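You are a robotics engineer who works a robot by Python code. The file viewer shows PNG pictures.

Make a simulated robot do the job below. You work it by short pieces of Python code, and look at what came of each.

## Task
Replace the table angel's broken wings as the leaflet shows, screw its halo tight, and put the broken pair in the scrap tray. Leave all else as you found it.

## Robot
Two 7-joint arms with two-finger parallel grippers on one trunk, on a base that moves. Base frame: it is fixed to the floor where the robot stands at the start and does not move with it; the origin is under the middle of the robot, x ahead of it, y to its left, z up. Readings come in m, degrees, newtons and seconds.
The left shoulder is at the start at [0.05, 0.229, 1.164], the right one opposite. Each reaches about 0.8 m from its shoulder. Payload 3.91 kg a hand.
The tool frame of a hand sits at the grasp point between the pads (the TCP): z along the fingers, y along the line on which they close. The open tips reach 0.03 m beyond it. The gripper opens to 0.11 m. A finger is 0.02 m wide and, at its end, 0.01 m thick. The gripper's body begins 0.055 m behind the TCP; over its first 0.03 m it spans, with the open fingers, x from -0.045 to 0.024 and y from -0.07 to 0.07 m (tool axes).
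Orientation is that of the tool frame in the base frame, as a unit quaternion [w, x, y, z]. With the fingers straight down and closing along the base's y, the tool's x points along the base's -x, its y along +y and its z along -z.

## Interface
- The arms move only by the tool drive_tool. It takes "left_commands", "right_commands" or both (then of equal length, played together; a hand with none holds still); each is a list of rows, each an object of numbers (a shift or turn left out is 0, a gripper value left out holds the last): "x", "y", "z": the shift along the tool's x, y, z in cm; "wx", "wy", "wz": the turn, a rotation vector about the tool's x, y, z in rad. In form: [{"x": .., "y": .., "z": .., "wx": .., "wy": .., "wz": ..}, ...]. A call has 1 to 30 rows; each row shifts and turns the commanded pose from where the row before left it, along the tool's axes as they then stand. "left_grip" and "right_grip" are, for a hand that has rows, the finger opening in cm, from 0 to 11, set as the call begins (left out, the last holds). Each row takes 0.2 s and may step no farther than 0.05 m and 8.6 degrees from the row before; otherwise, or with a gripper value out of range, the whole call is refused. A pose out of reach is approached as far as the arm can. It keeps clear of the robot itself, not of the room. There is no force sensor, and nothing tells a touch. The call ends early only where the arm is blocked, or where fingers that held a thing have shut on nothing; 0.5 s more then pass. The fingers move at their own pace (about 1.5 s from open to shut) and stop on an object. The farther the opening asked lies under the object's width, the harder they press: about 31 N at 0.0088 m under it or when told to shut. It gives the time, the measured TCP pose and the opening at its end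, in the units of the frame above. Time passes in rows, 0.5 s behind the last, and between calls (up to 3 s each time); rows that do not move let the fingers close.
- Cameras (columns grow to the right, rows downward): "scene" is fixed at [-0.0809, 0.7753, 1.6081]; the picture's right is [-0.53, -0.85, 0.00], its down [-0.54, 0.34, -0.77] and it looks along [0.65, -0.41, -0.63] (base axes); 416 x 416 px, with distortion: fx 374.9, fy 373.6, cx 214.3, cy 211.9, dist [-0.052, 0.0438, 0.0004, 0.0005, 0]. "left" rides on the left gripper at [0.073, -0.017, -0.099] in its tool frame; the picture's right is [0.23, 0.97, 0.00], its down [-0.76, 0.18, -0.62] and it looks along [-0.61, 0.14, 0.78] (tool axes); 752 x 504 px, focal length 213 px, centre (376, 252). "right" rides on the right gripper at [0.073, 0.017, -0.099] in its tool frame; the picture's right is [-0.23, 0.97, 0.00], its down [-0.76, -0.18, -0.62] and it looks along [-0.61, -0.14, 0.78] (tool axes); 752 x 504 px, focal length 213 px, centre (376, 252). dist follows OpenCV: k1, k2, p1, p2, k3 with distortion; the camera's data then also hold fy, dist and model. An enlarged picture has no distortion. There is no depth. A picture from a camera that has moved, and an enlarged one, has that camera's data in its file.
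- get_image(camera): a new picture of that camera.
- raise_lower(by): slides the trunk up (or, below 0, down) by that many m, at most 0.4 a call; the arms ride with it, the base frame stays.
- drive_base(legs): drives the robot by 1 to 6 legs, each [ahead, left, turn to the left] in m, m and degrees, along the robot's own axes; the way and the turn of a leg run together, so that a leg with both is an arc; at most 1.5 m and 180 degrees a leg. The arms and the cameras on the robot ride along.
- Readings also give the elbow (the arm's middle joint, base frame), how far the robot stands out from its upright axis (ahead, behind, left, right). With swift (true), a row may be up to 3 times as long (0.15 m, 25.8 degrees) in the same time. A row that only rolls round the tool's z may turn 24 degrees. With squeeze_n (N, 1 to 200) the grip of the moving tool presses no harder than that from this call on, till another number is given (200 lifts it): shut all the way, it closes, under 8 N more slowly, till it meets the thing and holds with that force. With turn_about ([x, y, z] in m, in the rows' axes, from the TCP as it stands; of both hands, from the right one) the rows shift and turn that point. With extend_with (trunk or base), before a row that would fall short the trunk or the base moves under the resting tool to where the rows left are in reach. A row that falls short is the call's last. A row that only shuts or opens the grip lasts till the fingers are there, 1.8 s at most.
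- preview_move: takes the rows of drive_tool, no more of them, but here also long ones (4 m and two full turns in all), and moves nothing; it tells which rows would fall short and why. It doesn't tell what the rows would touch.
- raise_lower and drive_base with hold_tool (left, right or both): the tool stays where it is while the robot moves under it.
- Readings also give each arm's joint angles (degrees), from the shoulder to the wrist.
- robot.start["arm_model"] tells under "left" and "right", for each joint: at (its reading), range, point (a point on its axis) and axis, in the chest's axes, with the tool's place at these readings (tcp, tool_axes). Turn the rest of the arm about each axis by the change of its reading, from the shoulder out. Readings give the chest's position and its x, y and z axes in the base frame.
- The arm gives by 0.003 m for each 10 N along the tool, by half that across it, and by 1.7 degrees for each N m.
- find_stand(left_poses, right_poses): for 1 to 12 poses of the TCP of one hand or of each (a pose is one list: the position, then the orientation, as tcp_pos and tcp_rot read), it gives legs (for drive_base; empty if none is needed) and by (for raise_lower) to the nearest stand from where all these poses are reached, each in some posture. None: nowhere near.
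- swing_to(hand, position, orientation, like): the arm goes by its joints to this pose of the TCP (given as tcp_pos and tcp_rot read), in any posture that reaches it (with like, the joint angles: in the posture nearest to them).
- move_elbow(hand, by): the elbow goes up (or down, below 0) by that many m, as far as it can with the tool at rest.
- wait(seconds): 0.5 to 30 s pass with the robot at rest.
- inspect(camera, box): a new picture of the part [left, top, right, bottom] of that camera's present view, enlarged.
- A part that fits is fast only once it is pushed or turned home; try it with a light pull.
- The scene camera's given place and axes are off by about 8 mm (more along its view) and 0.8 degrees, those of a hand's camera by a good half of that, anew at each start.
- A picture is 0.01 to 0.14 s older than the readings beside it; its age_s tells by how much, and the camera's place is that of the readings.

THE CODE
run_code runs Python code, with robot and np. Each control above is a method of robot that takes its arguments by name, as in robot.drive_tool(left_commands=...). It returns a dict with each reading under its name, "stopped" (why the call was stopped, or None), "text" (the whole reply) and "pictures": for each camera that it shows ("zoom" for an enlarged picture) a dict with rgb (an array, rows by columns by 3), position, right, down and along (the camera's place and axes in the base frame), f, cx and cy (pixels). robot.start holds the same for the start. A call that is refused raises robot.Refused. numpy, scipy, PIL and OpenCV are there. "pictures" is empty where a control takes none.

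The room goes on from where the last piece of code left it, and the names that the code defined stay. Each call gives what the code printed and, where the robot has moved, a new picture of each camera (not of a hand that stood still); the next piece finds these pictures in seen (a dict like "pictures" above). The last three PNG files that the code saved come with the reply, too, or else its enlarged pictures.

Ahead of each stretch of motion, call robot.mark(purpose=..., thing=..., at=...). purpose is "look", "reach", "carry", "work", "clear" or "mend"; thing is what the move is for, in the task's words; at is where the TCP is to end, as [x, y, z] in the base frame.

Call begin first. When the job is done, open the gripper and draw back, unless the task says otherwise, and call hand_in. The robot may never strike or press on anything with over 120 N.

Request:
begin()

```text
The code runs in /workdir/runs/start0.
clock: 0.0
left_tcp_pos: [0.2087, 0.2852, 1.2506]
left_tcp_rot: [0.0, 0.0, 1.0, 0.001]
left_finger_gap: 0.1099
left_joint angles: [24.1, 129.2, 23.4, 123.3, -30.1, 103.4, -139.2]
left_elbow: [-0.0157, 0.4619, 1.3568]
right_tcp_pos: [0.4175, 0.0147, 1.1644]
right_tcp_rot: [0.001, 0.0, 1.0, 0.001]
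right_finger_gap: 0.11
right_joint angles: [108.3, 10.0, -78.1, 84.4, -72.9, 106.1, -101.2]
right_elbow: [0.3417, -0.2622, 1.2626]
trunk travel left (down, up): [-0.384, 0.119]
robot x, y, heading: [-0.0001, -0.0036, -0.1]
stands out: [0.461, 0.295, 0.539, 0.325]
chest position: [0.0003, -0.0003, 1.1629]
chest axes: [[1.0, 0.0, 0.0], [0.0, 1.0, 0.0], [0.0, 0.0, 1.0]]
at 0 s; pictures: scene, right, left
```

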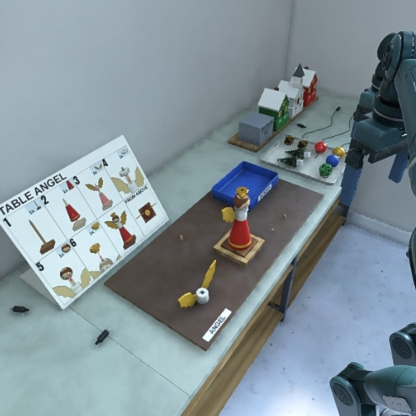

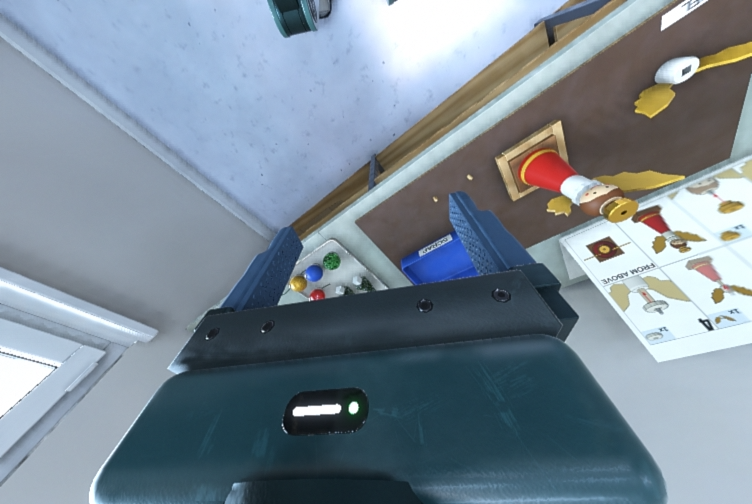

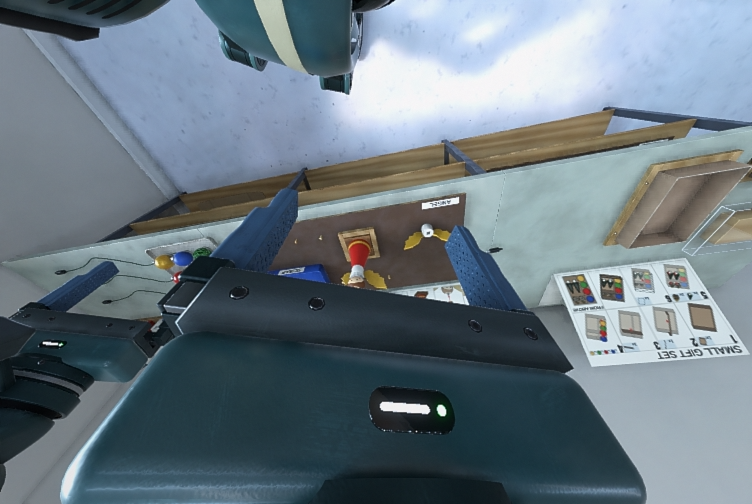

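```python
from PIL import Image
def zoom(cam, box, name=None):
    r = robot.inspect(camera=cam, box=box)
    p = r['pictures']['zoom']
    if name: Image.fromarray(p['rgb']).save(name)
    return p
z1=zoom('scene',[0,130,180,310],'z1.png')
z2=zoom('scene',[195,175,285,265],'z2.png')
z3=zoom('scene',[165,245,235,315],'z3.png')
print({k:(v if k!='rgb' else v.shape) for k,v in z1.items()})
print(robot.start.keys())
print(robot.start['arm_model'])
```

```text
{'position': array([-0.0809,  0.7753,  1.6081]), 'right': array([-0.5318, -0.8469,  0.    ]), 'down': array([-0.537 ,  0.3372, -0.7733]), 'along': array([ 0.6549, -0.4112, -0.634 ]), 'f': 851.1, 'cx': 493.8, 'cy': 189.3, 'age_s': 0.088, 'rgb': (416, 416, 3)}
dict_keys(['stopped', 'text', 'clock', 'left_tcp_pos', 'left_tcp_rot', 'left_finger_gap', 'left_joint angles', 'left_elbow', 'right_tcp_pos', 'right_tcp_rot', 'right_finger_gap', 'right_joint angles', 'right_elbow', 'trunk travel left (down, up)', 'robot x, y, heading', 'stands out', 'chest position', 'chest axes', 'pictures', 'arm_model'])
{'left': {'at': [24.09, 129.16, 23.44, 123.26, -30.06, 103.42, -139.21], 'range': [[-66.0, 170.0], [-23.0, 147.0], [-147.0, 147.0], [2.0, 144.0], [-164.0, 164.0], [-115.0, 115.0], [-172.0, 172.0]], 'point': [[0.05, 0.1646, 0.0], [0.05, 0.229, 0.0], [0.026, 0.3011, 0.0536], [-0.0157, 0.4644, 0.1918], [0.0585, 0.4136, 0.231], [0.2088, 0.284, 0.2784], [0.2088, 0.284, 0.2234]], 'axis': [[0.0, -1.0, 0.0], [0.9129, 0.0, 0.4082], [0.2577, -0.7754, -0.5764], [0.6535, 0.5794, -0.4872], [-0.7365, 0.6352, -0.2325], [0.6531, 0.7572, 0.0], [-0.0003, 0.0003, 1.0]], 'slides': [False, False, False, False, False, False, False], 'tcp': [0.2088, 0.2839, 0.0884], 'tool_axes': [[-1.0, -0.0003, -0.0003], [-0.0003, 1.0, -0.0003], [0.0003, -0.0003, -1.0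]]}, 'right': {'at': [108.31, 10.0, -78.09, 84.43, -72.87, 106.1, -101.21], 'range': [[-66.0, 170.0], [-23.0, 147.0], [-147.0, 147.0], [2.0, 144.0], [-164.0, 164.0], [-115.0, 115.0], [-172.0, 172.0]], 'point': [[0.05, -0.1646, 0.0], [0.05, -0.229, 0.0], [0.1369, -0.2452, 0.0288], [0.3418, -0.2636, 0.1009], [0.3781, -0.1785, 0.1333], [0.4162, 0.0137, 0.19], [0.4163, 0.0138, 0.135]], 'axis': [[0.0, -1.0, 0.0], [0.3141, 0.0, -0.9494], [0.9349, -0.1737, 0.3094], [-0.3414, -0.2033, 0.9177], [0.1868, 0.9422, 0.2782], [-0.9809, 0.1947, -0.0008], [0.0009, 0.0008, -1.0]], 'slides': [False, False, False, False, False, False, False], 'tcp': [0.4164, 0.0139, 0.0], 'tool_axes': [[-1.0, 0.0003, -0.0009], [0.0003, 1.0, 0.0008], [0.0009, 0.0008, -1.0]]}}
at 0 s; pictures: z1.png, z2.png, z3.png
```

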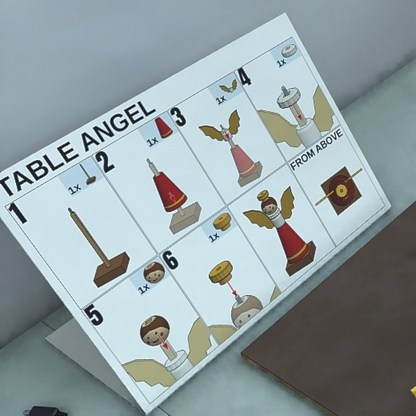

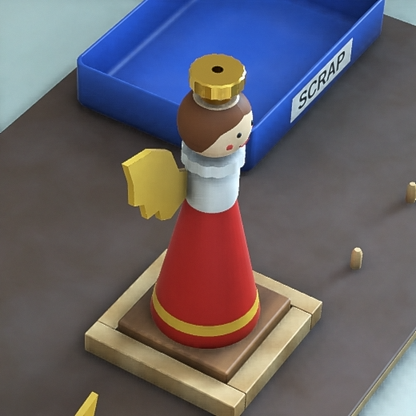

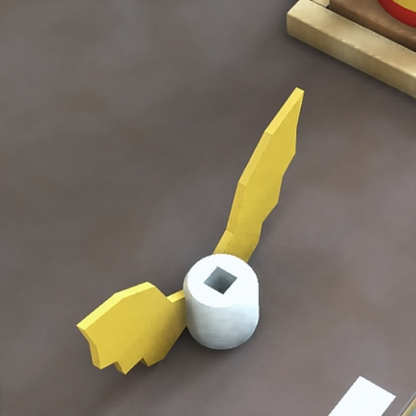

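```python
def zs(cam, box, name, scale=2):
    p=zoom(cam,box)
    im=Image.fromarray(p['rgb'])
    if scale!=1: im=im.resize((int(im.width*scale),int(im.height*scale)),Image.BICUBIC)
    im.save(name); return p
zs('scene',[75,140,145,210],'z1.png')
zs('scene',[100,185,170,255],'z2.png')
zs('scene',[35,225,120,310],'z3.png')
```

```text
at 0 s; pictures: z1.png, z2.png, z3.png
```

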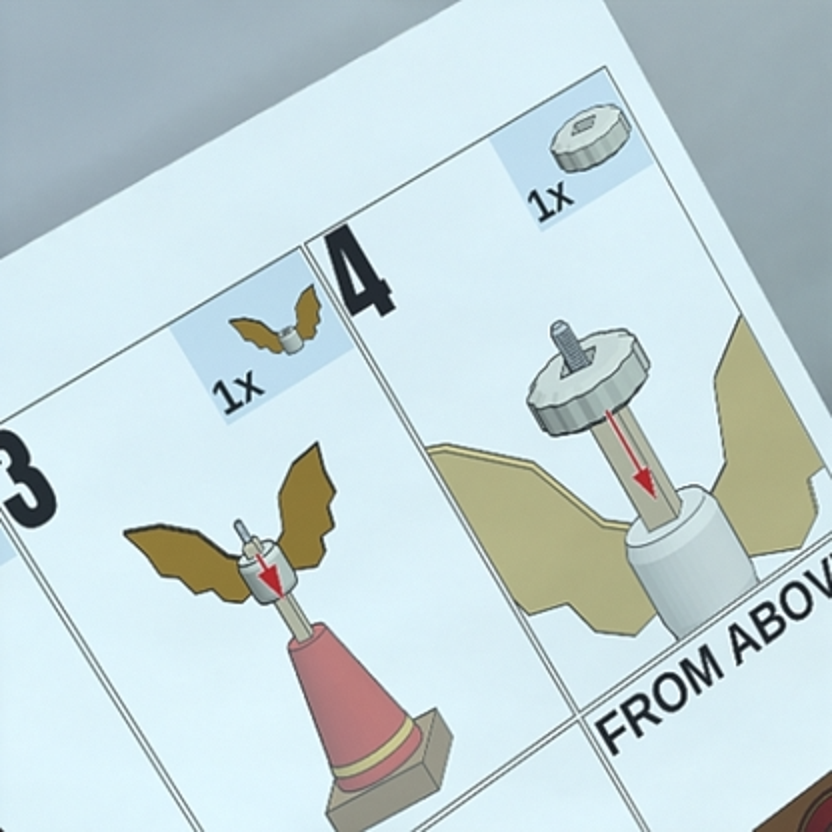

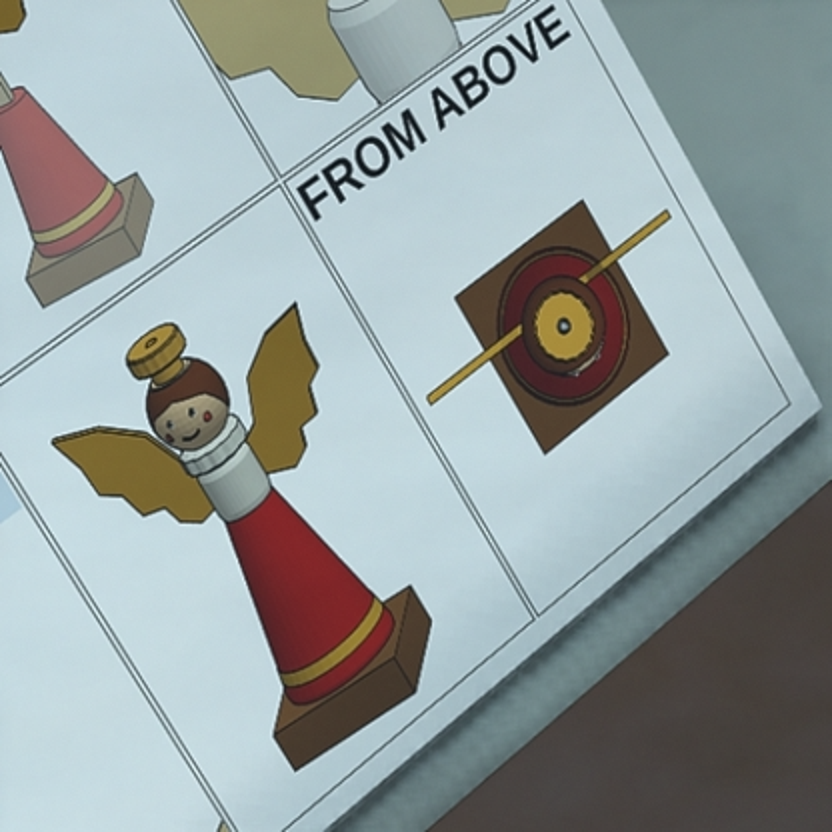

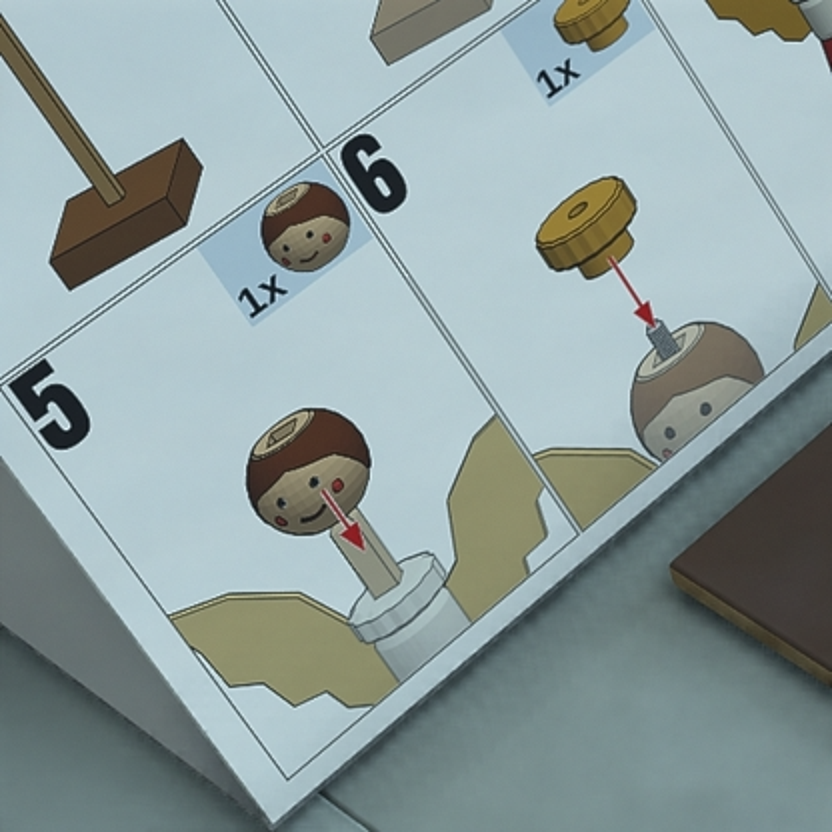

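```python
zs('right',[480,110,690,250],'z1.png',1.5)
zs('right',[555,190,752,340],'z2.png',1.5)
zs('right',[620,20,752,130],'z3.png',1.5)
```

```text
at 0 s; pictures: z1.png, z2.png, z3.png
```

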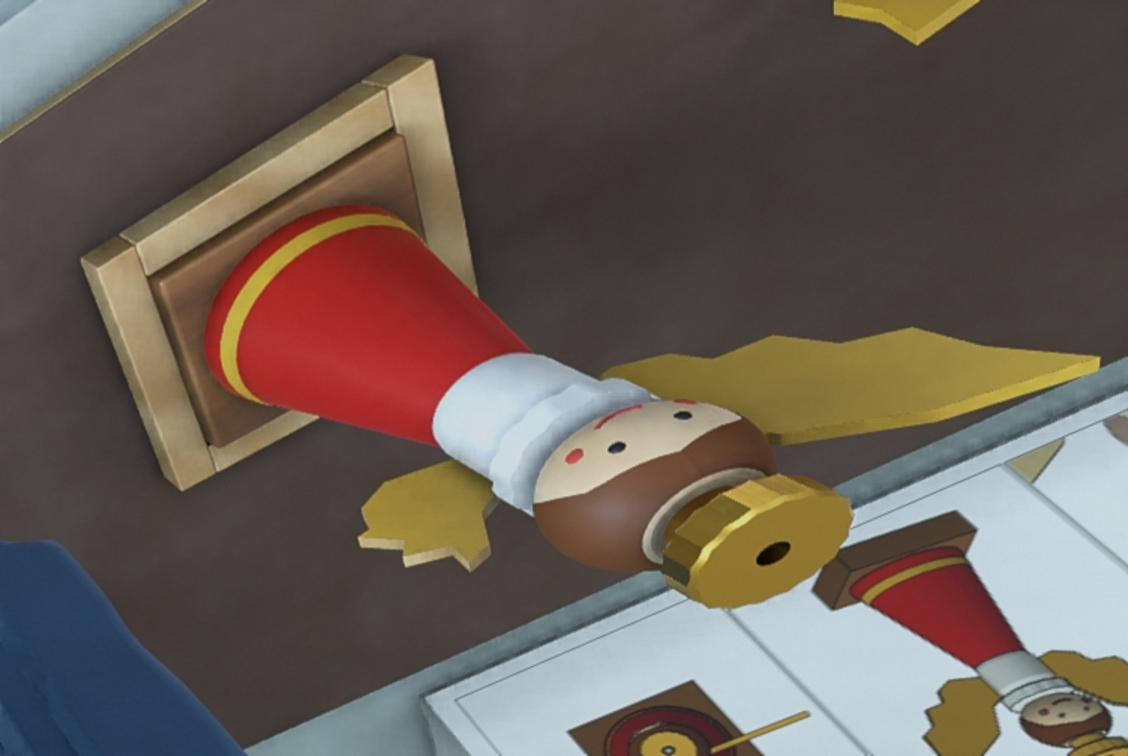

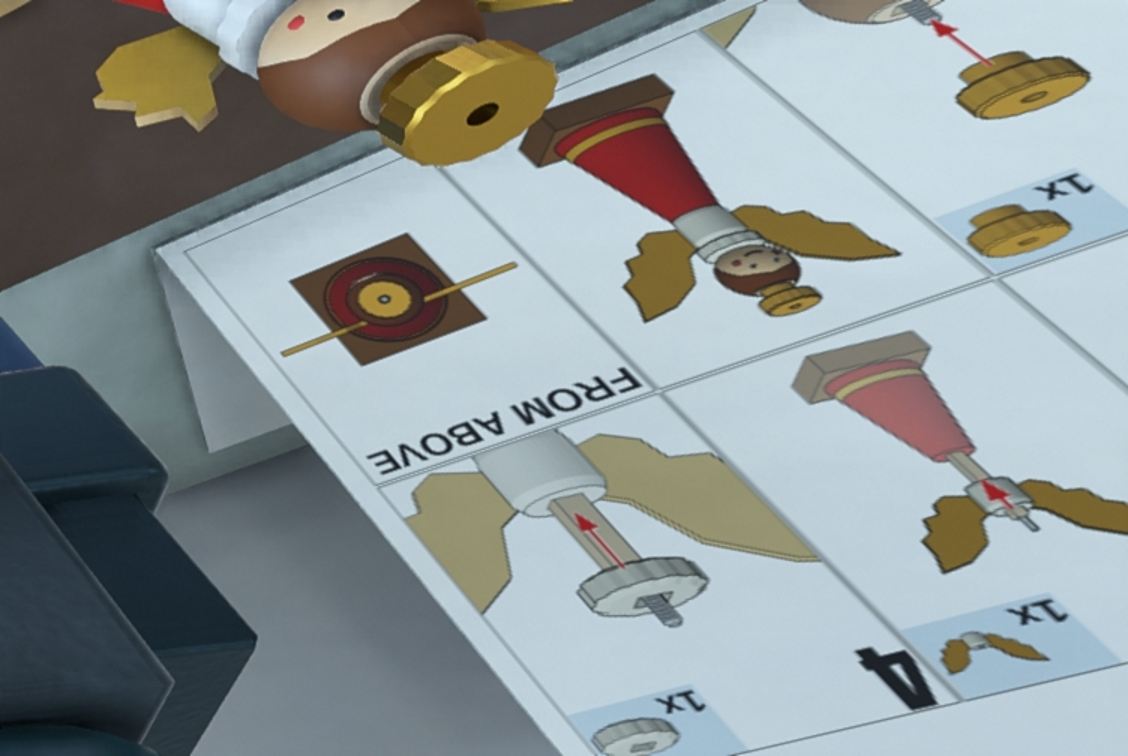

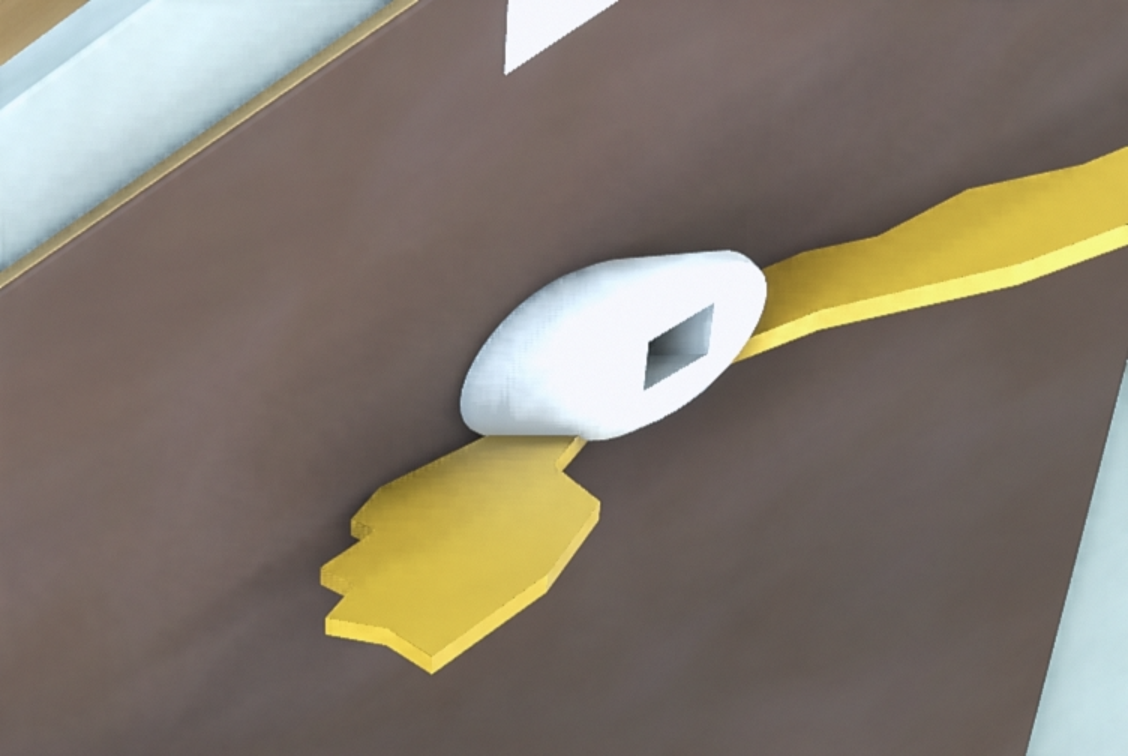

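```python
import cv2
from scipy.spatial.transform import Rotation as Rot
from scipy.optimize import least_squares
np.set_printoptions(precision=4,suppress=True)
def ray(p,u,v):
    if 'dist' in p and p.get('dist') is not None:
        K=np.array([[p['f'],0,p['cx']],[0,p.get('fy',p['f']),p['cy']],[0,0,1]])
        x,y=cv2.undistortPoints(np.array([[[u,v]]],float),K,np.array(p['dist'],float))[0,0]
    else:
        x=(u-p['cx'])/p['f']; y=(v-p['cy'])/p['f']
    d=x*np.array(p['right'])+y*np.array(p['down'])+np.array(p['along'])
    return np.array(p['position']),d/np.linalg.norm(d)
def proj(p,X):
    X=np.atleast_2d(X)-p['position']
    z=X@p['along']
    return np.stack([p['cx']+p['f']*(X@p['right'])/z,p['cy']+p['f']*(X@p['down'])/z],1)
def tri(*rays):
    A=np.zeros((3,3));b=np.zeros(3)
    for o,d in rays:
        M=np.eye(3)-np.outer(d,d);A+=M;b+=M@o
    X=np.linalg.solve(A,b)
    return X,[np.linalg.norm(np.cross(X-o,d)) for o,d in rays]
def onz(r,z):
    o,d=r; return o+d*(z-o[2])/d[2]
for k,p in robot.start['pictures'].items(): print(k,{a:(b if a!='rgb' else b.shape) for a,b in p.items()})
L0=zs('left',[315,215,405,295],'z1.png',1.5)
L1=zs('left',[395,205,465,265],'z2.png',1.5)
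R2=zs('right',[415,160,495,215],'z3.png',1)
print(L0['rgb'].shape,L1['rgb'].shape)
```

```text
scene {'position': array([-0.0809,  0.7753,  1.6081]), 'right': array([-0.5318, -0.8469,  0.    ]), 'down': array([-0.537 ,  0.3372, -0.7733]), 'along': array([ 0.6549, -0.4112, -0.634 ]), 'f': 374.9, 'cx': 214.3, 'cy': 211.9, 'fy': 373.6, 'dist': array([-0.052 ,  0.0438,  0.0004,  0.0005,  0.    ]), 'model': 'radial', 'age_s': 0.088, 'rgb': (416, 416, 3)}
right {'position': array([0.3422, 0.0301, 1.2625]), 'right': array([ 0.2279,  0.9737, -0.0002]), 'down': array([ 0.7611, -0.178 ,  0.6238]), 'along': array([ 0.6073, -0.1423, -0.7816]), 'f': 212.7, 'cx': 376.0, 'cy': 252.0, 'age_s': 0.045, 'rgb': (504, 752, 3)}
left {'position': array([0.1355, 0.2654, 1.35  ]), 'right': array([-0.2285,  0.9736, -0.0002]), 'down': array([0.7611, 0.1787, 0.6235]), 'along': array([ 0.607 ,  0.1423, -0.7818]), 'f': 212.7, 'cx': 376.0, 'cy': 252.0, 'age_s': 0.041, 'rgb': (504, 752, 3)}
(504, 752, 3) (504, 752, 3)
at 0 s; pictures: z1.png, z2.png, z3.png
```

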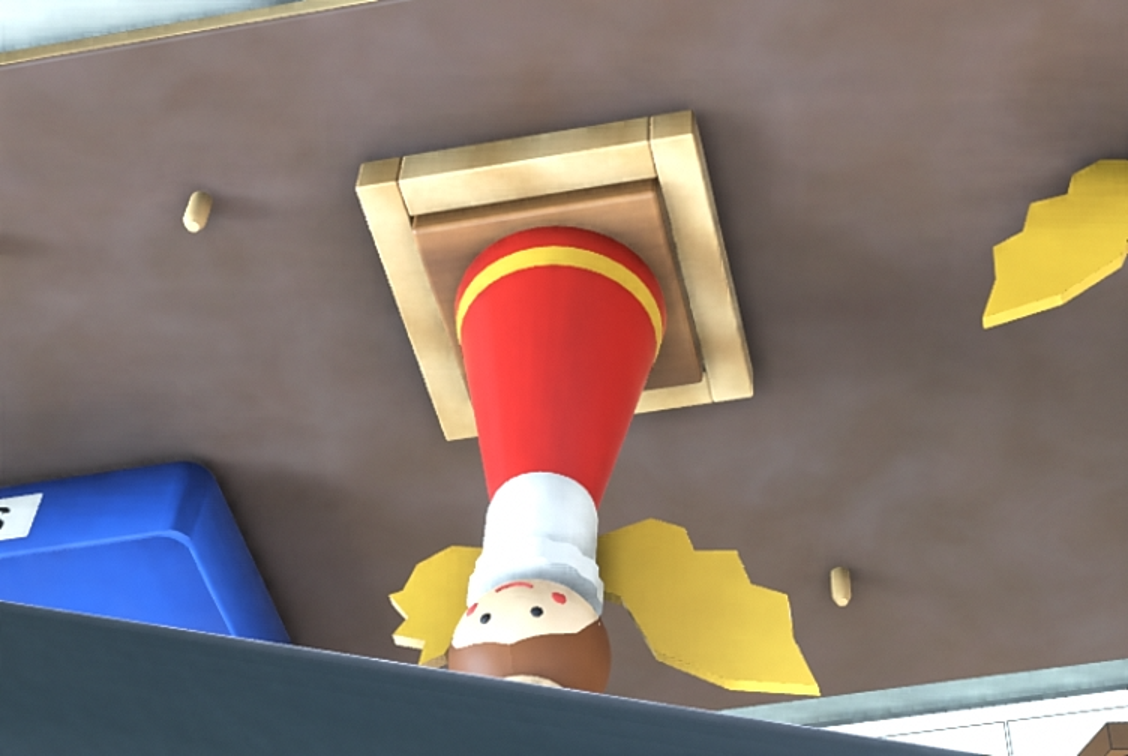

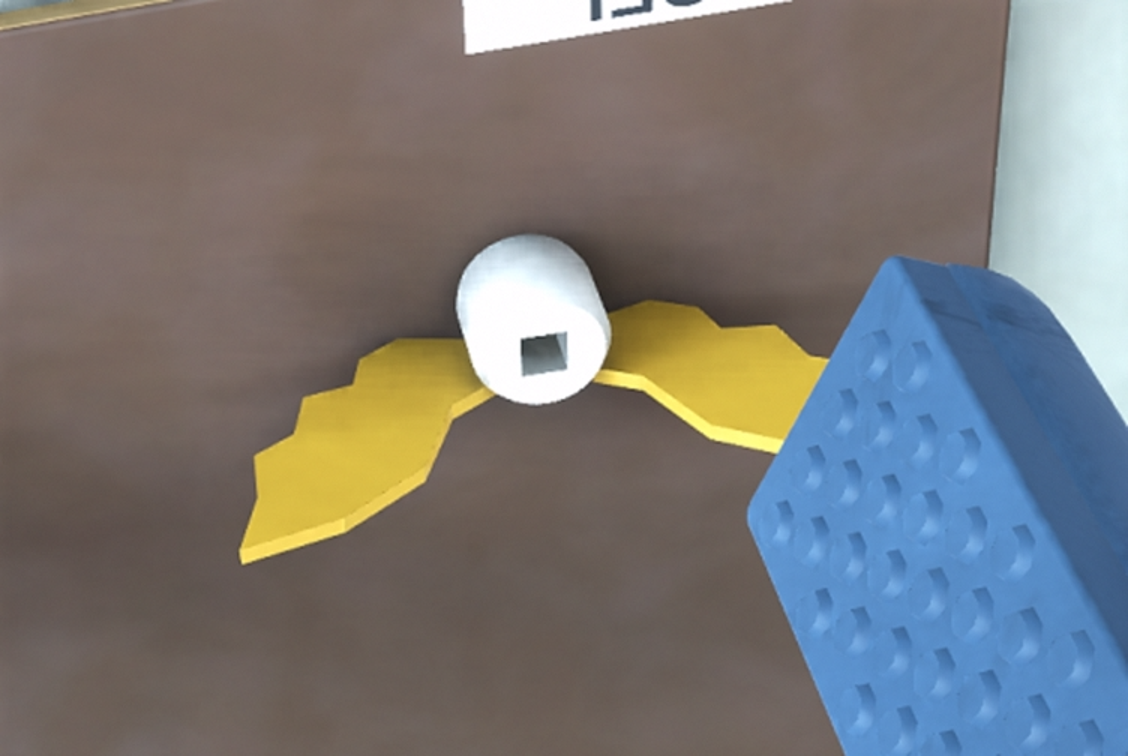

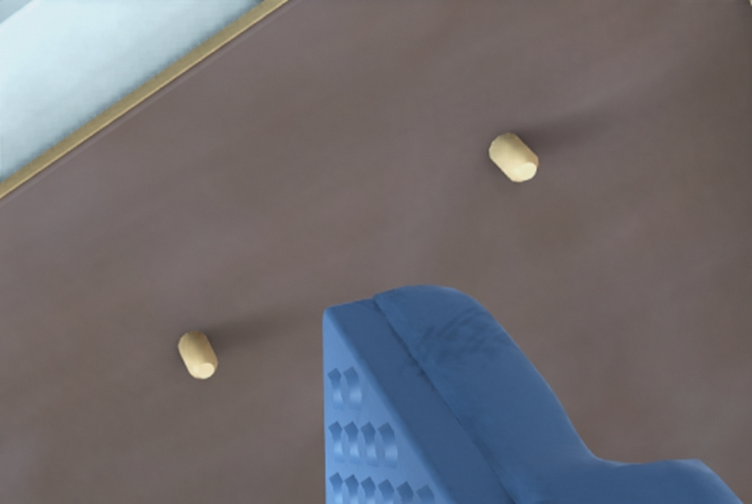

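```python
R0=zoom('right',[480,110,690,250]); R1=zoom('right',[620,20,752,130])
S0=z2; S1=z3
S2=zs('scene',[165,200,295,270],'z1.png',2)
def r15(p,u,v): return ray(p,u/1.5,v/1.5)
F={
'jig_nearleft':[r15(R0,433,58),r15(L0,691,136),ray(S0,238,408)],
'jig_nearright':[r15(R0,97,265),r15(L0,356,188),ray(S0,322,302)],
'jig_farright':[r15(R0,181,490),r15(L0,446,440)],
'jig_farleft':[r15(L0,752,396),ray(S0,85,335)],
'base_nearleft':[r15(R0,404,136),r15(L0,655,190),ray(S0,226,376)],
'base_nearright':[r15(R0,161,280),r15(L0,414,228),ray(S0,292,299)],
'halo':[r15(R0,773,553),ray(S0,218,69)],
'eyeL':[r15(R0,683,414),r15(L0,537,611),ray(S0,240,135)],
'eyeR':[r15(R0,616,447),r15(L0,485,618)],
'oldtip':[r15(R0,1099,361),r15(L0,819,694),ray(S0,122,163)],
'hole_nr':[r15(R1,649,341),r15(L1,521,337),ray(S1,238,276)],
'hole_nl':[r15(R1,714,303),r15(L1,566,332),ray(S1,222,294)],
'hole_fl':[r15(R1,709,353),r15(L1,567,370),ray(S1,204,283)],
'hole_fr':[r15(R1,644,390),r15(L1,521,376),ray(S1,219,266)],
'newtipR':[r15(R1,432,665),r15(L1,241,556),ray(S1,300,90)],
'peg1':[ray(R2,526,171),r15(L0,194,224),ray(S0,357,250)],
'peg2':[ray(R2,205,369),ray(S0,412,185)],
}
for k,v in F.items():
    X,e=tri(*v); print(k,X,np.array(e)*1000, ' RL only:',tri(*v[:2])[0],np.array(tri(*v[:2])[1])*1000)
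```

```text
jig_nearleft [0.4623 0.3276 0.8416] [3.8055 9.7716 8.8225]  RL only: [0.467  0.3358 0.8214] [1.7269 1.7269]
jig_nearright [0.504  0.2312 0.8434] [ 4.2126 10.9513 10.6881]  RL only: [0.511  0.2367 0.8197] [1.4328 1.4328]
jig_farright [0.611  0.2804 0.82  ] [2.5358 2.5358]  RL only: [0.611  0.2804 0.82  ] [2.5358 2.5358]
jig_farleft [0.5536 0.3744 0.8495] [10.5278 10.5278]  RL only: [0.5536 0.3744 0.8495] [10.5278 10.5278]
base_nearleft [0.4826 0.3213 0.8461] [ 3.4351 10.7334  9.9704]  RL only: [0.4874 0.3291 0.8259] [2.7318 2.7318]
base_nearright [0.5113 0.2504 0.8495] [ 4.1294 11.6689 10.9259]  RL only: [0.5191 0.2571 0.8251] [2.1139 2.1139]
halo [0.5379 0.2974 1.0347] [7.7663 7.7663]  RL only: [0.5379 0.2974 1.0347] [7.7663 7.7663]
eyeL [0.5136 0.3    0.998 ] [ 4.4387 10.9896 12.4085]  RL only: [0.5191 0.3076 0.9823] [1.8228 1.8228]
eyeR [0.525  0.2948 0.9822] [1.8641 1.8641]  RL only: [0.525  0.2948 0.9822] [1.8641 1.8641]
oldtip [0.5163 0.3761 1.0081] [ 4.8662 10.0011 13.1611]  RL only: [0.5187 0.3834 0.9955] [1.52 1.52]
hole_nr [0.4311 0.4764 0.8505] [ 2.9657  9.4575 10.1718]  RL only: [0.4317 0.4851 0.8359] [2.5855 2.5855]
hole_nl [0.4275 0.4864 0.8497] [2.7548 8.8721 9.855 ]  RL only: [0.4275 0.4942 0.8366] [2.4296 2.4296]
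hole_fl [0.4365 0.4902 0.8502] [2.6728 8.7783 9.5831]  RL only: [0.4369 0.4982 0.837 ] [2.4529 2.4529]
hole_fr [0.4405 0.4805 0.8504] [2.8069 9.0283 9.8021]  RL only: [0.4412 0.4887 0.8366] [2.4734 2.4734]
newtipR [0.4738 0.4194 0.8935] [ 3.2097  9.7345 10.4952]  RL only: [0.476  0.4276 0.8788] [2.461 2.461]
peg1 [0.5293 0.1833 0.8449] [ 4.0205 12.2745 11.0597]  RL only: [0.5397 0.1875 0.8172] [2.2998 2.2998]
peg2 [0.5604 0.1093 0.8548] [5.1413 5.1413]  RL only: [0.5604 0.1093 0.8548] [5.1413 5.1413]
at 0 s; pictures: z1.png
```

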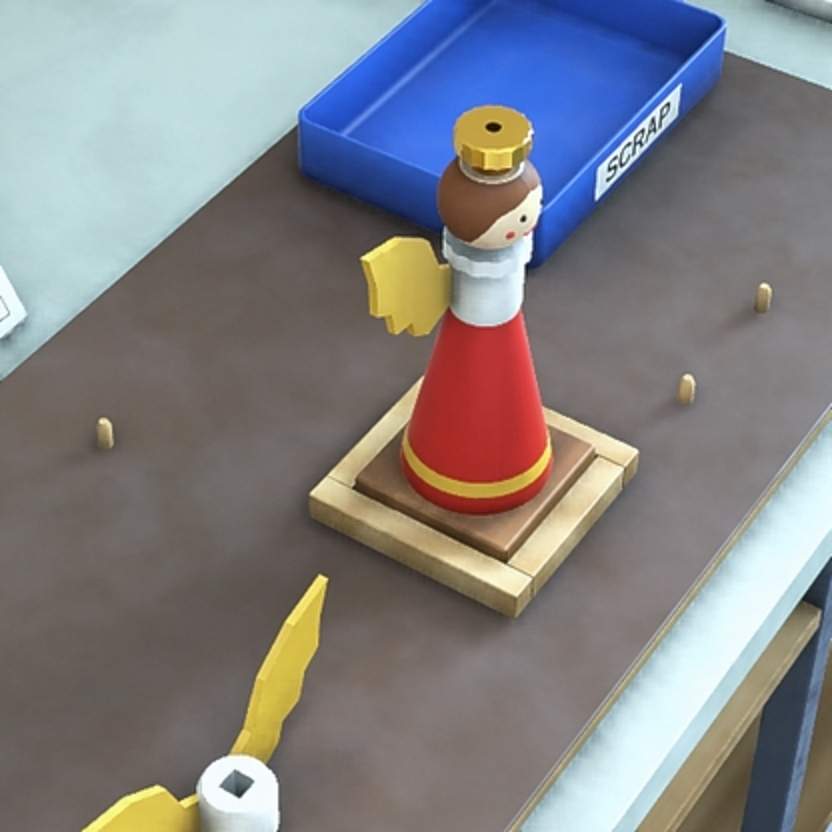

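```python
names=['jig_nearleft','jig_nearright','base_nearleft','base_nearright','eyeL','oldtip','hole_nr','hole_nl','hole_fl','hole_fr','newtipR','peg1']
Xs=np.array([tri(*F[k][:2])[0] for k in names]); ds=np.array([F[k][2][1] for k in names]); o=np.array(S0['position'])
def res(x):
    d=Rot.from_rotvec(x[3:]).apply(ds); v=Xs-(o+x[:3])
    return np.r_[np.cross(v,d).ravel()/0.001,x[:3]/0.008,x[3:]/0.014]
s=least_squares(res,np.zeros(6)); sc=s.x; print(sc, np.abs(s.fun).max())
def sray(p,u,v):
    o,d=ray(p,u,v); return o+sc[:3],Rot.from_rotvec(sc[3:]).apply(d)
print('halo',tri(r15(R0,773,553),sray(S0,218,69)))
print('peg3',tri(r15(L0,842,600),sray(S2,104/2,422/2)))
print('peg2',tri(ray(R2,205,369),sray(S0,412,185)))
print('jig bottom',tri(r15(L0,692,111),sray(S2,517/2,617/2)))
S3=zs('scene',[200,145,290,235],'z1.png',2)
SP=robot.start['pictures']['scene']; LP=robot.start['pictures']['left']; RP=robot.start['pictures']['right']
for n,(u,v) in dict(mat1=(205,349),mat2=(323,196),mat3=(104,284),edge1=(184,410),edge2=(341,190),leaf1=(62,309),leaf2=(169,221)).items():
    print(n,onz(sray(SP,u,v),0.803))
print('leaf top',tri(sray(SP,123,135),ray(RP,657,361)))
print('wheel',onz(ray(LP,338,92),0.08),'beam',onz(ray(LP,350,160),0.2), onz(ray(LP,445,141),0.0))
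```

```text
[ 0.0085 -0.0136 -0.0132  0.0158  0.0192  0.0148] 1.7043624074680723
halo (array([0.5404, 0.3093, 1.0168]), [np.float64(0.0016725009736131833), np.float64(0.001672500973613349)])
peg3 (array([0.6561, 0.4363, 0.8177]), [np.float64(0.0007008301915568642), np.float64(0.0007008301915568916)])
peg2 (array([0.5736, 0.1144, 0.8165]), [np.float64(0.001075929759172223), np.float64(0.0010759297591722715)])
jig bottom (array([0.4662, 0.3353, 0.807 ]), [np.float64(0.001075539670672506), np.float64(0.0010755396706723286)])
mat1 [0.3149 0.5544 0.803 ]
mat2 [ 0.5917 -0.0726  0.803 ]
mat3 [0.6157 0.6901 0.803 ]
edge1 [0.2213 0.6581 0.803 ]
edge2 [ 0.5838 -0.1505  0.803 ]
leaf1 [0.594  0.8073 0.803 ]
leaf2 [0.7511 0.4315 0.803 ]
leaf top (array([0.9008, 0.4854, 1.059 ]), [np.float64(0.004516352109432667), np.float64(0.004516352109432977)])
wheel [0.212  0.0968 0.08  ] beam [0.4699 0.2063 0.2   ] [0.3009 0.7103 0.    ]
at 0 s; pictures: z1.png
```

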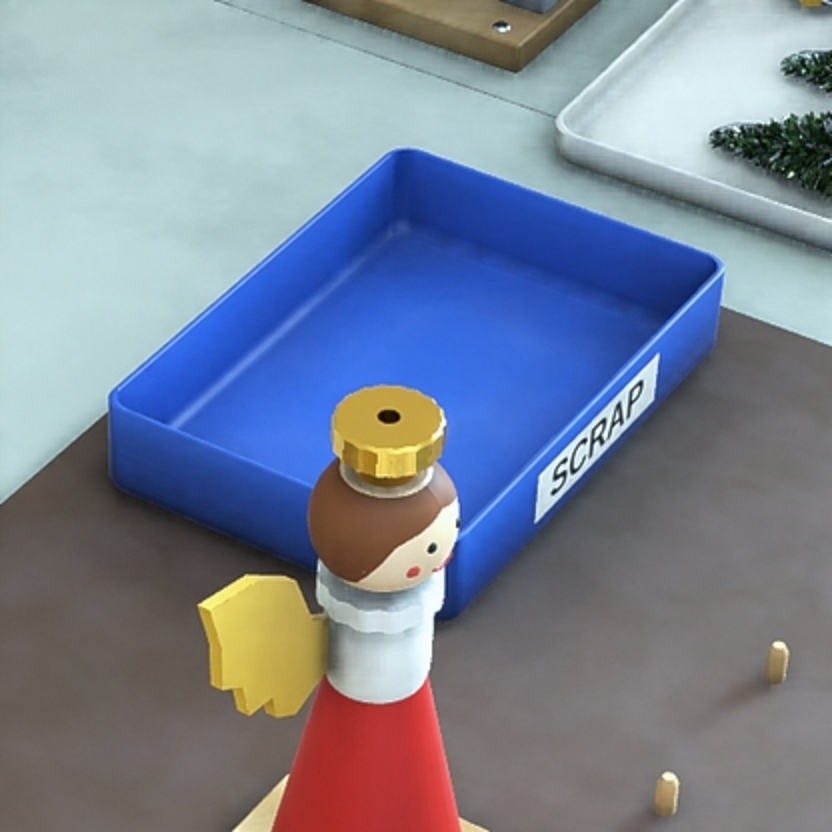

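```python
b=onz(sray(S3,113/2,487/2),0.805); print('tray bottom FL',b, onz(sray(S3,452/2,618/2),0.805), onz(sray(S3,718/2,338/2),0.805))
print(tri(sray(S3,112/2,399/2),(b,np.array([0,0,1.]))))
tc=np.array([onz(sray(S3,u/2,v/2),0.842) for u,v in [(106,400),(404,143),(728,262),(455,540)]]); print(tc,tc.mean(0))
AM=robot.start['arm_model']['left']
def fk(q,AM=AM):
    R=np.eye(3);t=np.zeros(3);el=None
    for i in range(7):
        a=np.array(AM['axis'][i]);a=a/np.linalg.norm(a);p=np.array(AM['point'][i])
        if i==3: el=R@p+t
        Ri=Rot.from_rotvec(a*np.radians(q[i]-AM['at'][i])).as_matrix()
        t=R@(p-Ri@p)+t;R=R@Ri
    return R@np.array(AM['tcp'])+t,R@np.array(AM['tool_axes']).T,el
def Rdown(yaw):  # yaw = direction of tool y in base, deg
    a=np.radians(yaw); y=np.array([np.cos(a),np.sin(a),0]); z=np.array([0,0,-1.]); return np.stack([np.cross(y,z),y,z],1)
def quat(R):
    q=Rot.from_matrix(R).as_quat(); return [q[3],q[0],q[1],q[2]]
def q2R(q): return Rot.from_quat([q[1],q[2],q[3],q[0]]).as_matrix()
def ik(P,R,q0,chest):
    lo,hi=np.array(AM['range']).T; lo=lo.copy();hi=hi.copy(); lo[6]=-400;hi[6]=400
    def f(q):
        p,r,e=fk(q); return np.r_[(p+chest-P)*1000,Rot.from_matrix(r@R.T).as_rotvec()*300,(q-q0)[:6]*0.01]
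    s=least_squares(f,q0,bounds=(lo,hi)); return s.x,np.linalg.norm(s.fun[:6]),fk(s.x)[2]+chest
q0=np.array(robot.start['left_joint angles'])
for chest in [np.array([0,0,1.163]),np.array([0.12,-0.03,1.163])]:
  for n,P in dict(halo=[0.54,0.309,1.04],above=[0.54,0.309,1.10],hub=[0.54,0.309,0.955],new=[0.434,0.491,0.84],park=[0.54,0.187,0.837],tray=[0.73,0.16,0.85]).items():
    for yaw in [24]:
        print(n,yaw,*ik(np.array(P),Rdown(yaw),q0,chest))
print(robot.find_stand(left_poses=[[0.54,0.309,1.10]+quat(Rdown(24)),[0.434,0.491,0.84]+quat(Rdown(24)),[0.73,0.16,0.85]+quat(Rdown(24))])['text'])
```

```text
tray bottom FL [0.7793 0.2559 0.805 ] [0.6538 0.1924 0.805 ] [0.7359 0.0082 0.805 ]
(array([0.7793, 0.2559, 0.8455]), [np.float64(3.560810467091579e-05), np.float64(3.560810467105655e-05)])
[[0.7839 0.2557 0.842 ]
 [0.8671 0.0674 0.842 ]
 [0.7346 0.0095 0.842 ]
 [0.6528 0.1944 0.842 ]] [0.7596 0.1317 0.842 ]
halo 24 [ -50.0844  147.       31.4871   77.4377  -48.0569   69.9288 -226.8004] 0.003623896573841414 [0.2647 0.3891 1.3204]
above 24 [ -46.2288  147.       35.0637   73.5885  -47.5169   78.7309 -227.6917] 0.004349211202478373 [0.2536 0.3883 1.3354]
hub 24 [ -58.9808  147.       30.3157   78.792   -51.324    59.8193 -225.0419] 0.003498612088958526 [0.2864 0.3894 1.285 ]
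new 24 [  29.4678   64.8626  -31.4512   82.9778 -111.6166   87.8815 -239.7229] 0.0045954315623290415 [0.1343 0.5052 1.0485]
park 24 [ -66.      147.       35.85     95.2253  -69.0253   44.0703 -201.0586] 78.9302180518303 [0.2999 0.3881 1.2566]
tray 24 [ -66.      147.       40.6093   81.249   -62.6415   44.2971 -213.4592] 205.81684913620174 [0.3001 0.387  1.2578]
halo 24 [ -26.951   134.1698   16.1231  107.8025  -55.3012   64.1895 -219.3797] 0.0017896091815603533 [0.2868 0.4175 1.3504]
above 24 [ -20.6583  136.0554   17.3088  104.1923  -49.5597   72.2771 -222.6424] 0.001529099095647315 [0.268  0.4099 1.369 ]
hub 24 [ -39.0053  133.6949   15.4105  109.1048  -63.24     52.5564 -214.9116] 0.002389278246323806 [0.3221 0.4195 1.3203]
new 24 [ -11.876   102.8376  -25.8859  101.8858  -83.4116   50.6808 -238.1387] 0.003161002448524853 [0.2    0.5032 1.2184]
park 24 [ -66.      147.       30.5733  108.7231  -80.8476   40.9466 -185.2831] 8.918492217368788 [0.4196 0.3594 1.2553]
tray 24 [ -66.      147.       37.7924   87.4941  -64.3979   46.0907 -208.8375] 112.53218147464091 [0.42   0.3576 1.2571]
legs: [[0.225, 0.0, 0.0]]
by: 0.0
at 0 s; pictures: scene
```

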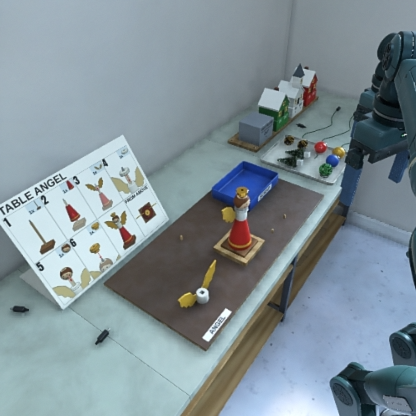

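```python
FA=zs('left',[205,180,330,275],'z1.png',2)
FB=zs('left',[425,218,550,315],'z2.png',2)
seed=np.array([80,30,-60,90,-80,95,-30.])
chest=np.array([0.15,-0.10,1.163])
for n,P in dict(halo=[0.54,0.309,1.04],above=[0.54,0.309,1.10],hub=[0.54,0.309,0.955],new=[0.434,0.491,0.84],park=[0.54,0.187,0.837],park2=[0.55,0.43,0.837],tray=[0.755,0.14,0.85]).items():
    print(n,*ik(np.array(P),Rdown(204),seed,chest))
```

```text
halo [ 76.1474  79.2109 -61.9292 108.149  -87.926  104.5256 -37.434 ] 0.0014044187117962746 [0.2754 0.4302 1.154 ]
above [ 82.7743  75.6286 -57.6473 104.5359 -85.1182 114.961  -36.5275] 0.0010976346377796734 [0.2939 0.4251 1.1618]
hub [ 67.8187  80.8209 -68.8411 109.4525 -93.5131  90.4232 -38.0309] 0.001774264072700212 [0.2656 0.4321 1.144 ]
new [ 59.7606  98.6758 -89.4639  92.4391 -86.3735  60.4876 -73.1737] 0.0025010290370238953 [0.1767 0.4385 1.1767]
park [  57.4522   63.616   -77.0225  112.8854 -109.507    80.4788  -16.7348] 0.0019633434683482037 [0.3332 0.3981 1.0832]
park2 [ 56.9213  79.5087 -75.877   83.6985 -93.8866  71.0305 -61.9043] 0.0017083445461688782 [0.2659 0.4303 1.1258]
tray [  72.6894   25.585   -78.5005   50.6955 -104.4902   83.0965  -41.5875] 0.0023378587006998132 [0.4762 0.2452 1.081 ]
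at 0 s; pictures: z1.png, z2.png
```

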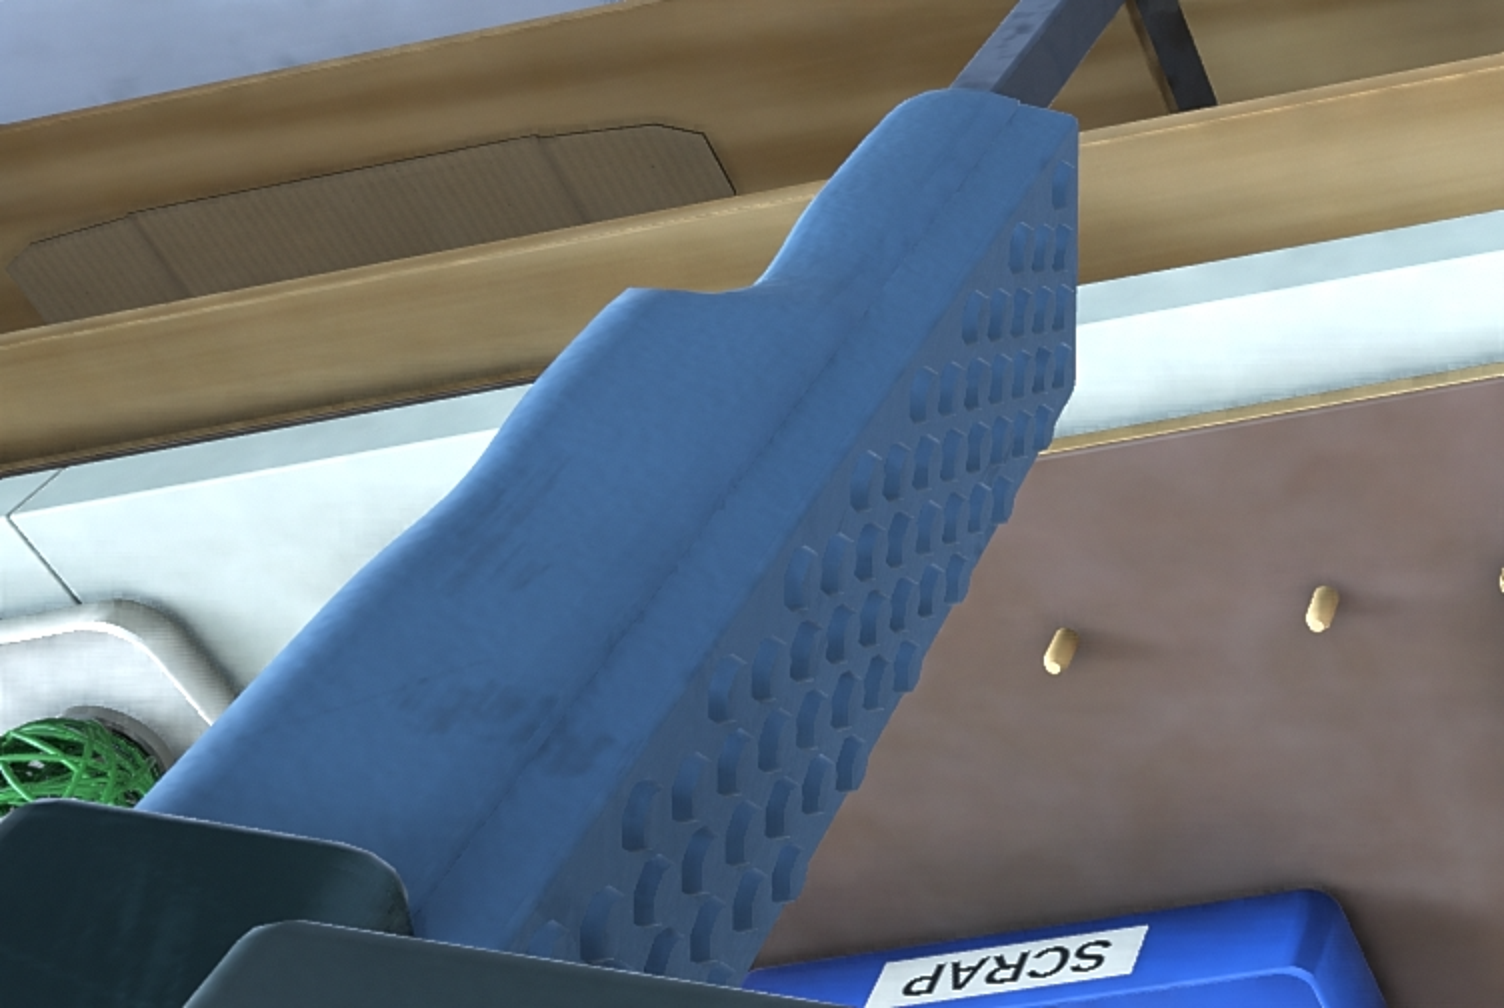

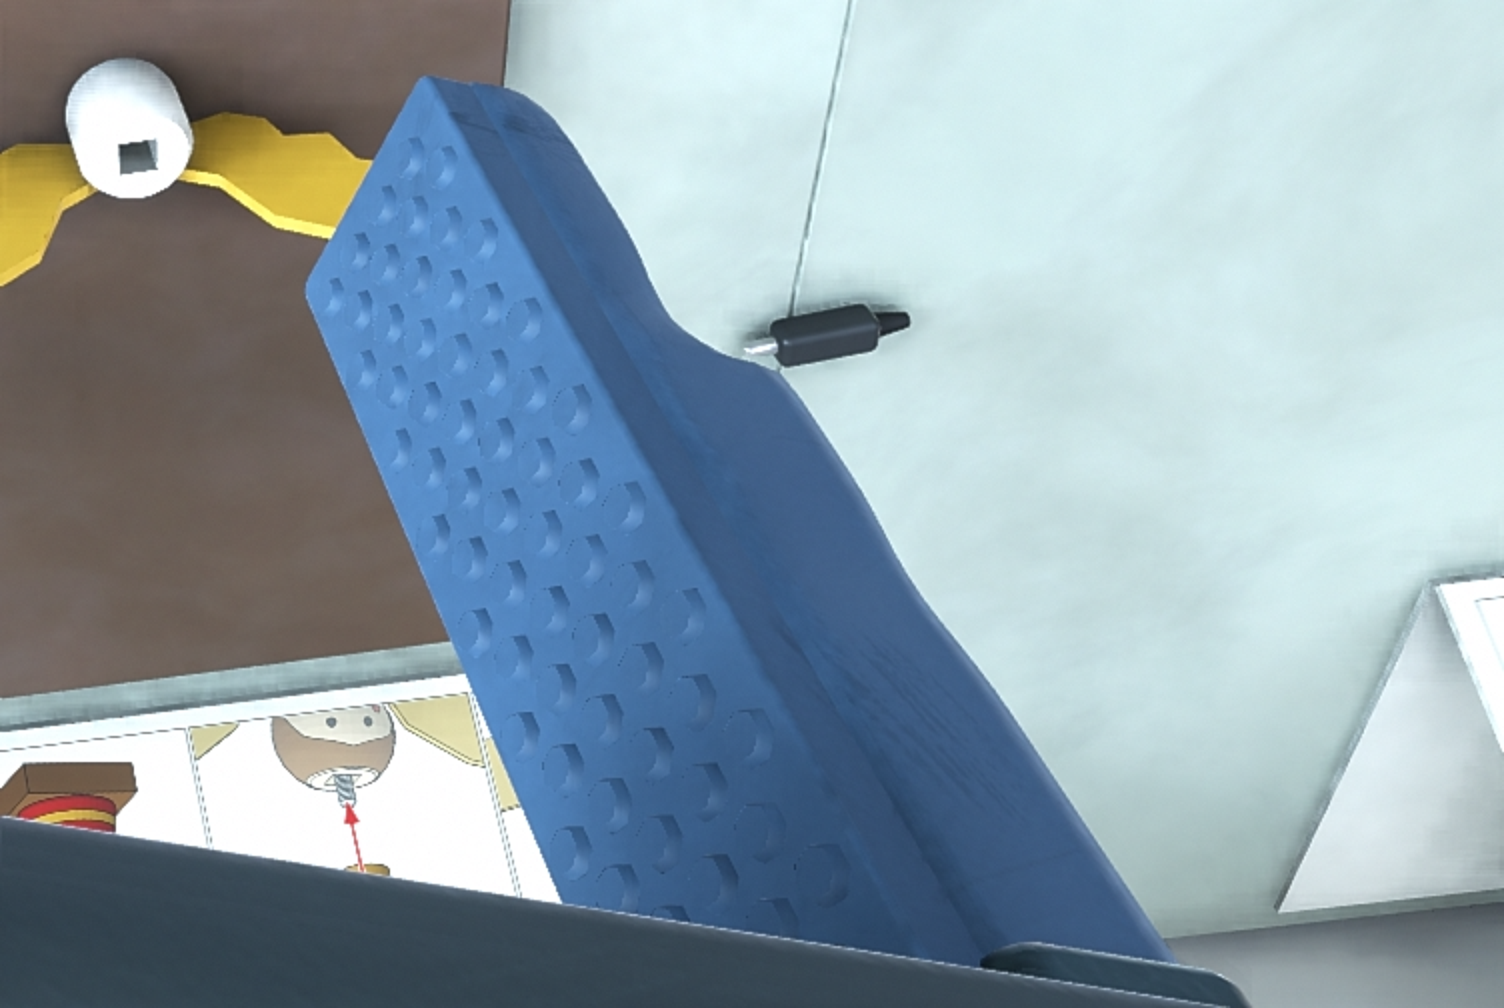

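```python
st=robot.start
def campose_tool(rd,p,hand='left'):
    R=q2R(rd[hand+'_tcp_rot']);t=np.array(rd[hand+'_tcp_pos'])
    C=np.stack([p['right'],p['down'],p['along']],1)
    return R.T@(np.array(p['position'])-t),R.T@C
ct,cR=campose_tool(st,LP); print(ct,cR)
print(st['left_tcp_rot'],st['left_tcp_pos'],{k:v for k,v in FA.items() if k!='rgb'})
def nrm(p,u,v,s=1): # normalised coords from a picture scaled by s
    return np.array([(u/s-p['cx'])/p['f'],(v/s-p['cy'])/p['f'],1.0])
for p,u,v,y in [(FA,1078,117,-.055),(FA,1076,385,-.055),(FB,427,73,.055),(FB,305,291,.055),(FA,742,985,-.055),(FB,562,903,.055)]:
    d=cR@nrm(p,u,v,2); print(ct+d*(y-ct[1])/d[1])
for chest in [np.array([0.15,-0.10,1.23]),np.array([0.15,-0.10,1.26]),np.array([0.15,-0.08,1.22])]:
  for n,P in dict(halo=[0.54,0.309,1.04],above=[0.54,0.309,1.10],hub=[0.54,0.309,0.955],new=[0.434,0.491,0.84],park=[0.54,0.187,0.837],park2=[0.55,0.43,0.837],tray=[0.745,0.145,0.845]).items():
    print(n,*ik(np.array(P),Rdown(204),np.array([100,45,-80,90,-80,95,-30.]),chest))
```

```text
[ 0.0732 -0.0196 -0.0994] [[ 0.2285 -0.7611 -0.607 ]
 [ 0.9736  0.1799  0.1407]
 [ 0.0021 -0.6231  0.7821]]
[0.0, 0.0, 1.0, 0.001] [0.2087, 0.2852, 1.2506] {'position': array([0.1355, 0.2654, 1.35  ]), 'right': array([-0.2285,  0.9736, -0.0002]), 'down': array([0.7611, 0.1787, 0.6235]), 'along': array([ 0.607 ,  0.1423, -0.7818]), 'f': 1128.5, 'cx': 951.6, 'cy': 382.0, 'age_s': 0.041}
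[ 0.0105 -0.055   0.0279]
[-0.0077 -0.055   0.0279]
[0.0079 0.055  0.0331]
[-0.0118  0.055   0.0335]
[-0.0094 -0.055  -0.025 ]
[-0.0116  0.055  -0.0229]
halo [ 89.6701  81.4624 -89.6225 109.5558 -90.0299  90.0584 -37.911 ] 0.0013801946609247782 [0.2658 0.4326 1.2297]
above [ 95.4561  80.5269 -84.9296 108.4283 -85.802   99.6161 -37.7099] 0.0011647686665436047 [0.2702 0.4315 1.2384]
hub [ 81.3106  79.6173 -95.9868 107.301  -95.9365  76.6114 -37.5402] 0.0016514253047039975 [0.2742 0.4304 1.2165]
new [  70.9927   91.6825 -110.811    85.5201  -85.5652   50.3883  -73.87  ] 0.0020908699426679207 [0.2067 0.4394 1.2201]
park [  68.2224   59.6171 -101.4402  105.769  -110.4602   64.643   -14.0654] 0.0019842675046031783 [0.3598 0.3865 1.1618]
park2 [ 67.382   73.9647 -99.8937  76.395  -88.6628  57.7844 -63.4014] 0.0014983049584720409 [0.2952 0.4215 1.1866]
tray [ 71.6492  23.6605 -93.5448  44.9941 -94.4505  70.4523 -43.3766] 0.0034750765477661433 [0.4767 0.2351 1.1369]
halo [ 86.7628  81.2309 -91.9743 109.2743 -92.1797  85.2742 -37.8621] 0.0014816583929144742 [0.2669 0.4324 1.2555]
above [ 92.5597  81.2263 -87.2493 109.2732 -87.884   94.8481 -37.8584] 0.0012739563209002525 [0.2669 0.4324 1.2639]
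hub [ 78.228   78.123  -97.8842 105.4395 -97.7877  72.0015 -37.2831] 0.001733868523430682 [0.2809 0.4283 1.2403]
new [  65.7285   87.6164 -111.1962   81.4418  -82.7558   44.9941  -74.9817] 0.0021909388546712686 [0.2257 0.438  1.2404]
park [  65.0234   57.2603 -102.2796  101.7341 -112.366    61.1702  -14.2041] 0.002047179654446948 [0.3651 0.3792 1.1784]
park2 [ 63.1752  70.7731 -99.608   72.027  -87.573   54.0419 -64.7653] 0.0015660600246476346 [0.3062 0.4152 1.2025]
tray [ 68.6867  20.2455 -93.4847  38.087  -94.1489  67.6187 -46.7233] 0.004905928779529431 [0.477  0.2176 1.1506]
halo [ 90.5968  79.7649 -88.7763 111.6652 -89.2337  91.6375 -34.0918] 0.0013591366006545013 [0.2747 0.4505 1.2212]
above [ 96.4578  78.5441 -84.1592 110.1511 -84.5313 100.9571 -33.8068] 0.001141524766734572 [0.2803 0.4489 1.2311]
hub [ 82.1895  78.3802 -95.2053 109.9262 -95.9493  78.4682 -33.7847] 0.0016425124678298645 [0.2809 0.4487 1.207 ]
new [  72.7511   93.5049 -110.4634   91.1081  -89.5419   52.3031  -68.7535] 0.002168448377047878 [0.1977 0.4596 1.2134]
park [  69.2883   57.7107 -101.128   107.5955 -110.6038   66.7521  -10.7291] 0.0019376522236878738 [0.369  0.4006 1.1519]
park2 [  69.1241   74.8826 -100.2004   81.4441  -91.1262   59.1813  -58.6317] 0.0015430270343039774 [0.292  0.4432 1.1811]
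tray [ 72.7286  22.6491 -93.7657  46.9853 -94.8162  71.5663 -40.3558] 0.0032270298617499116 [0.4801 0.25   1.1315]
at 0 s; pictures: none, as the robot has not moved
```

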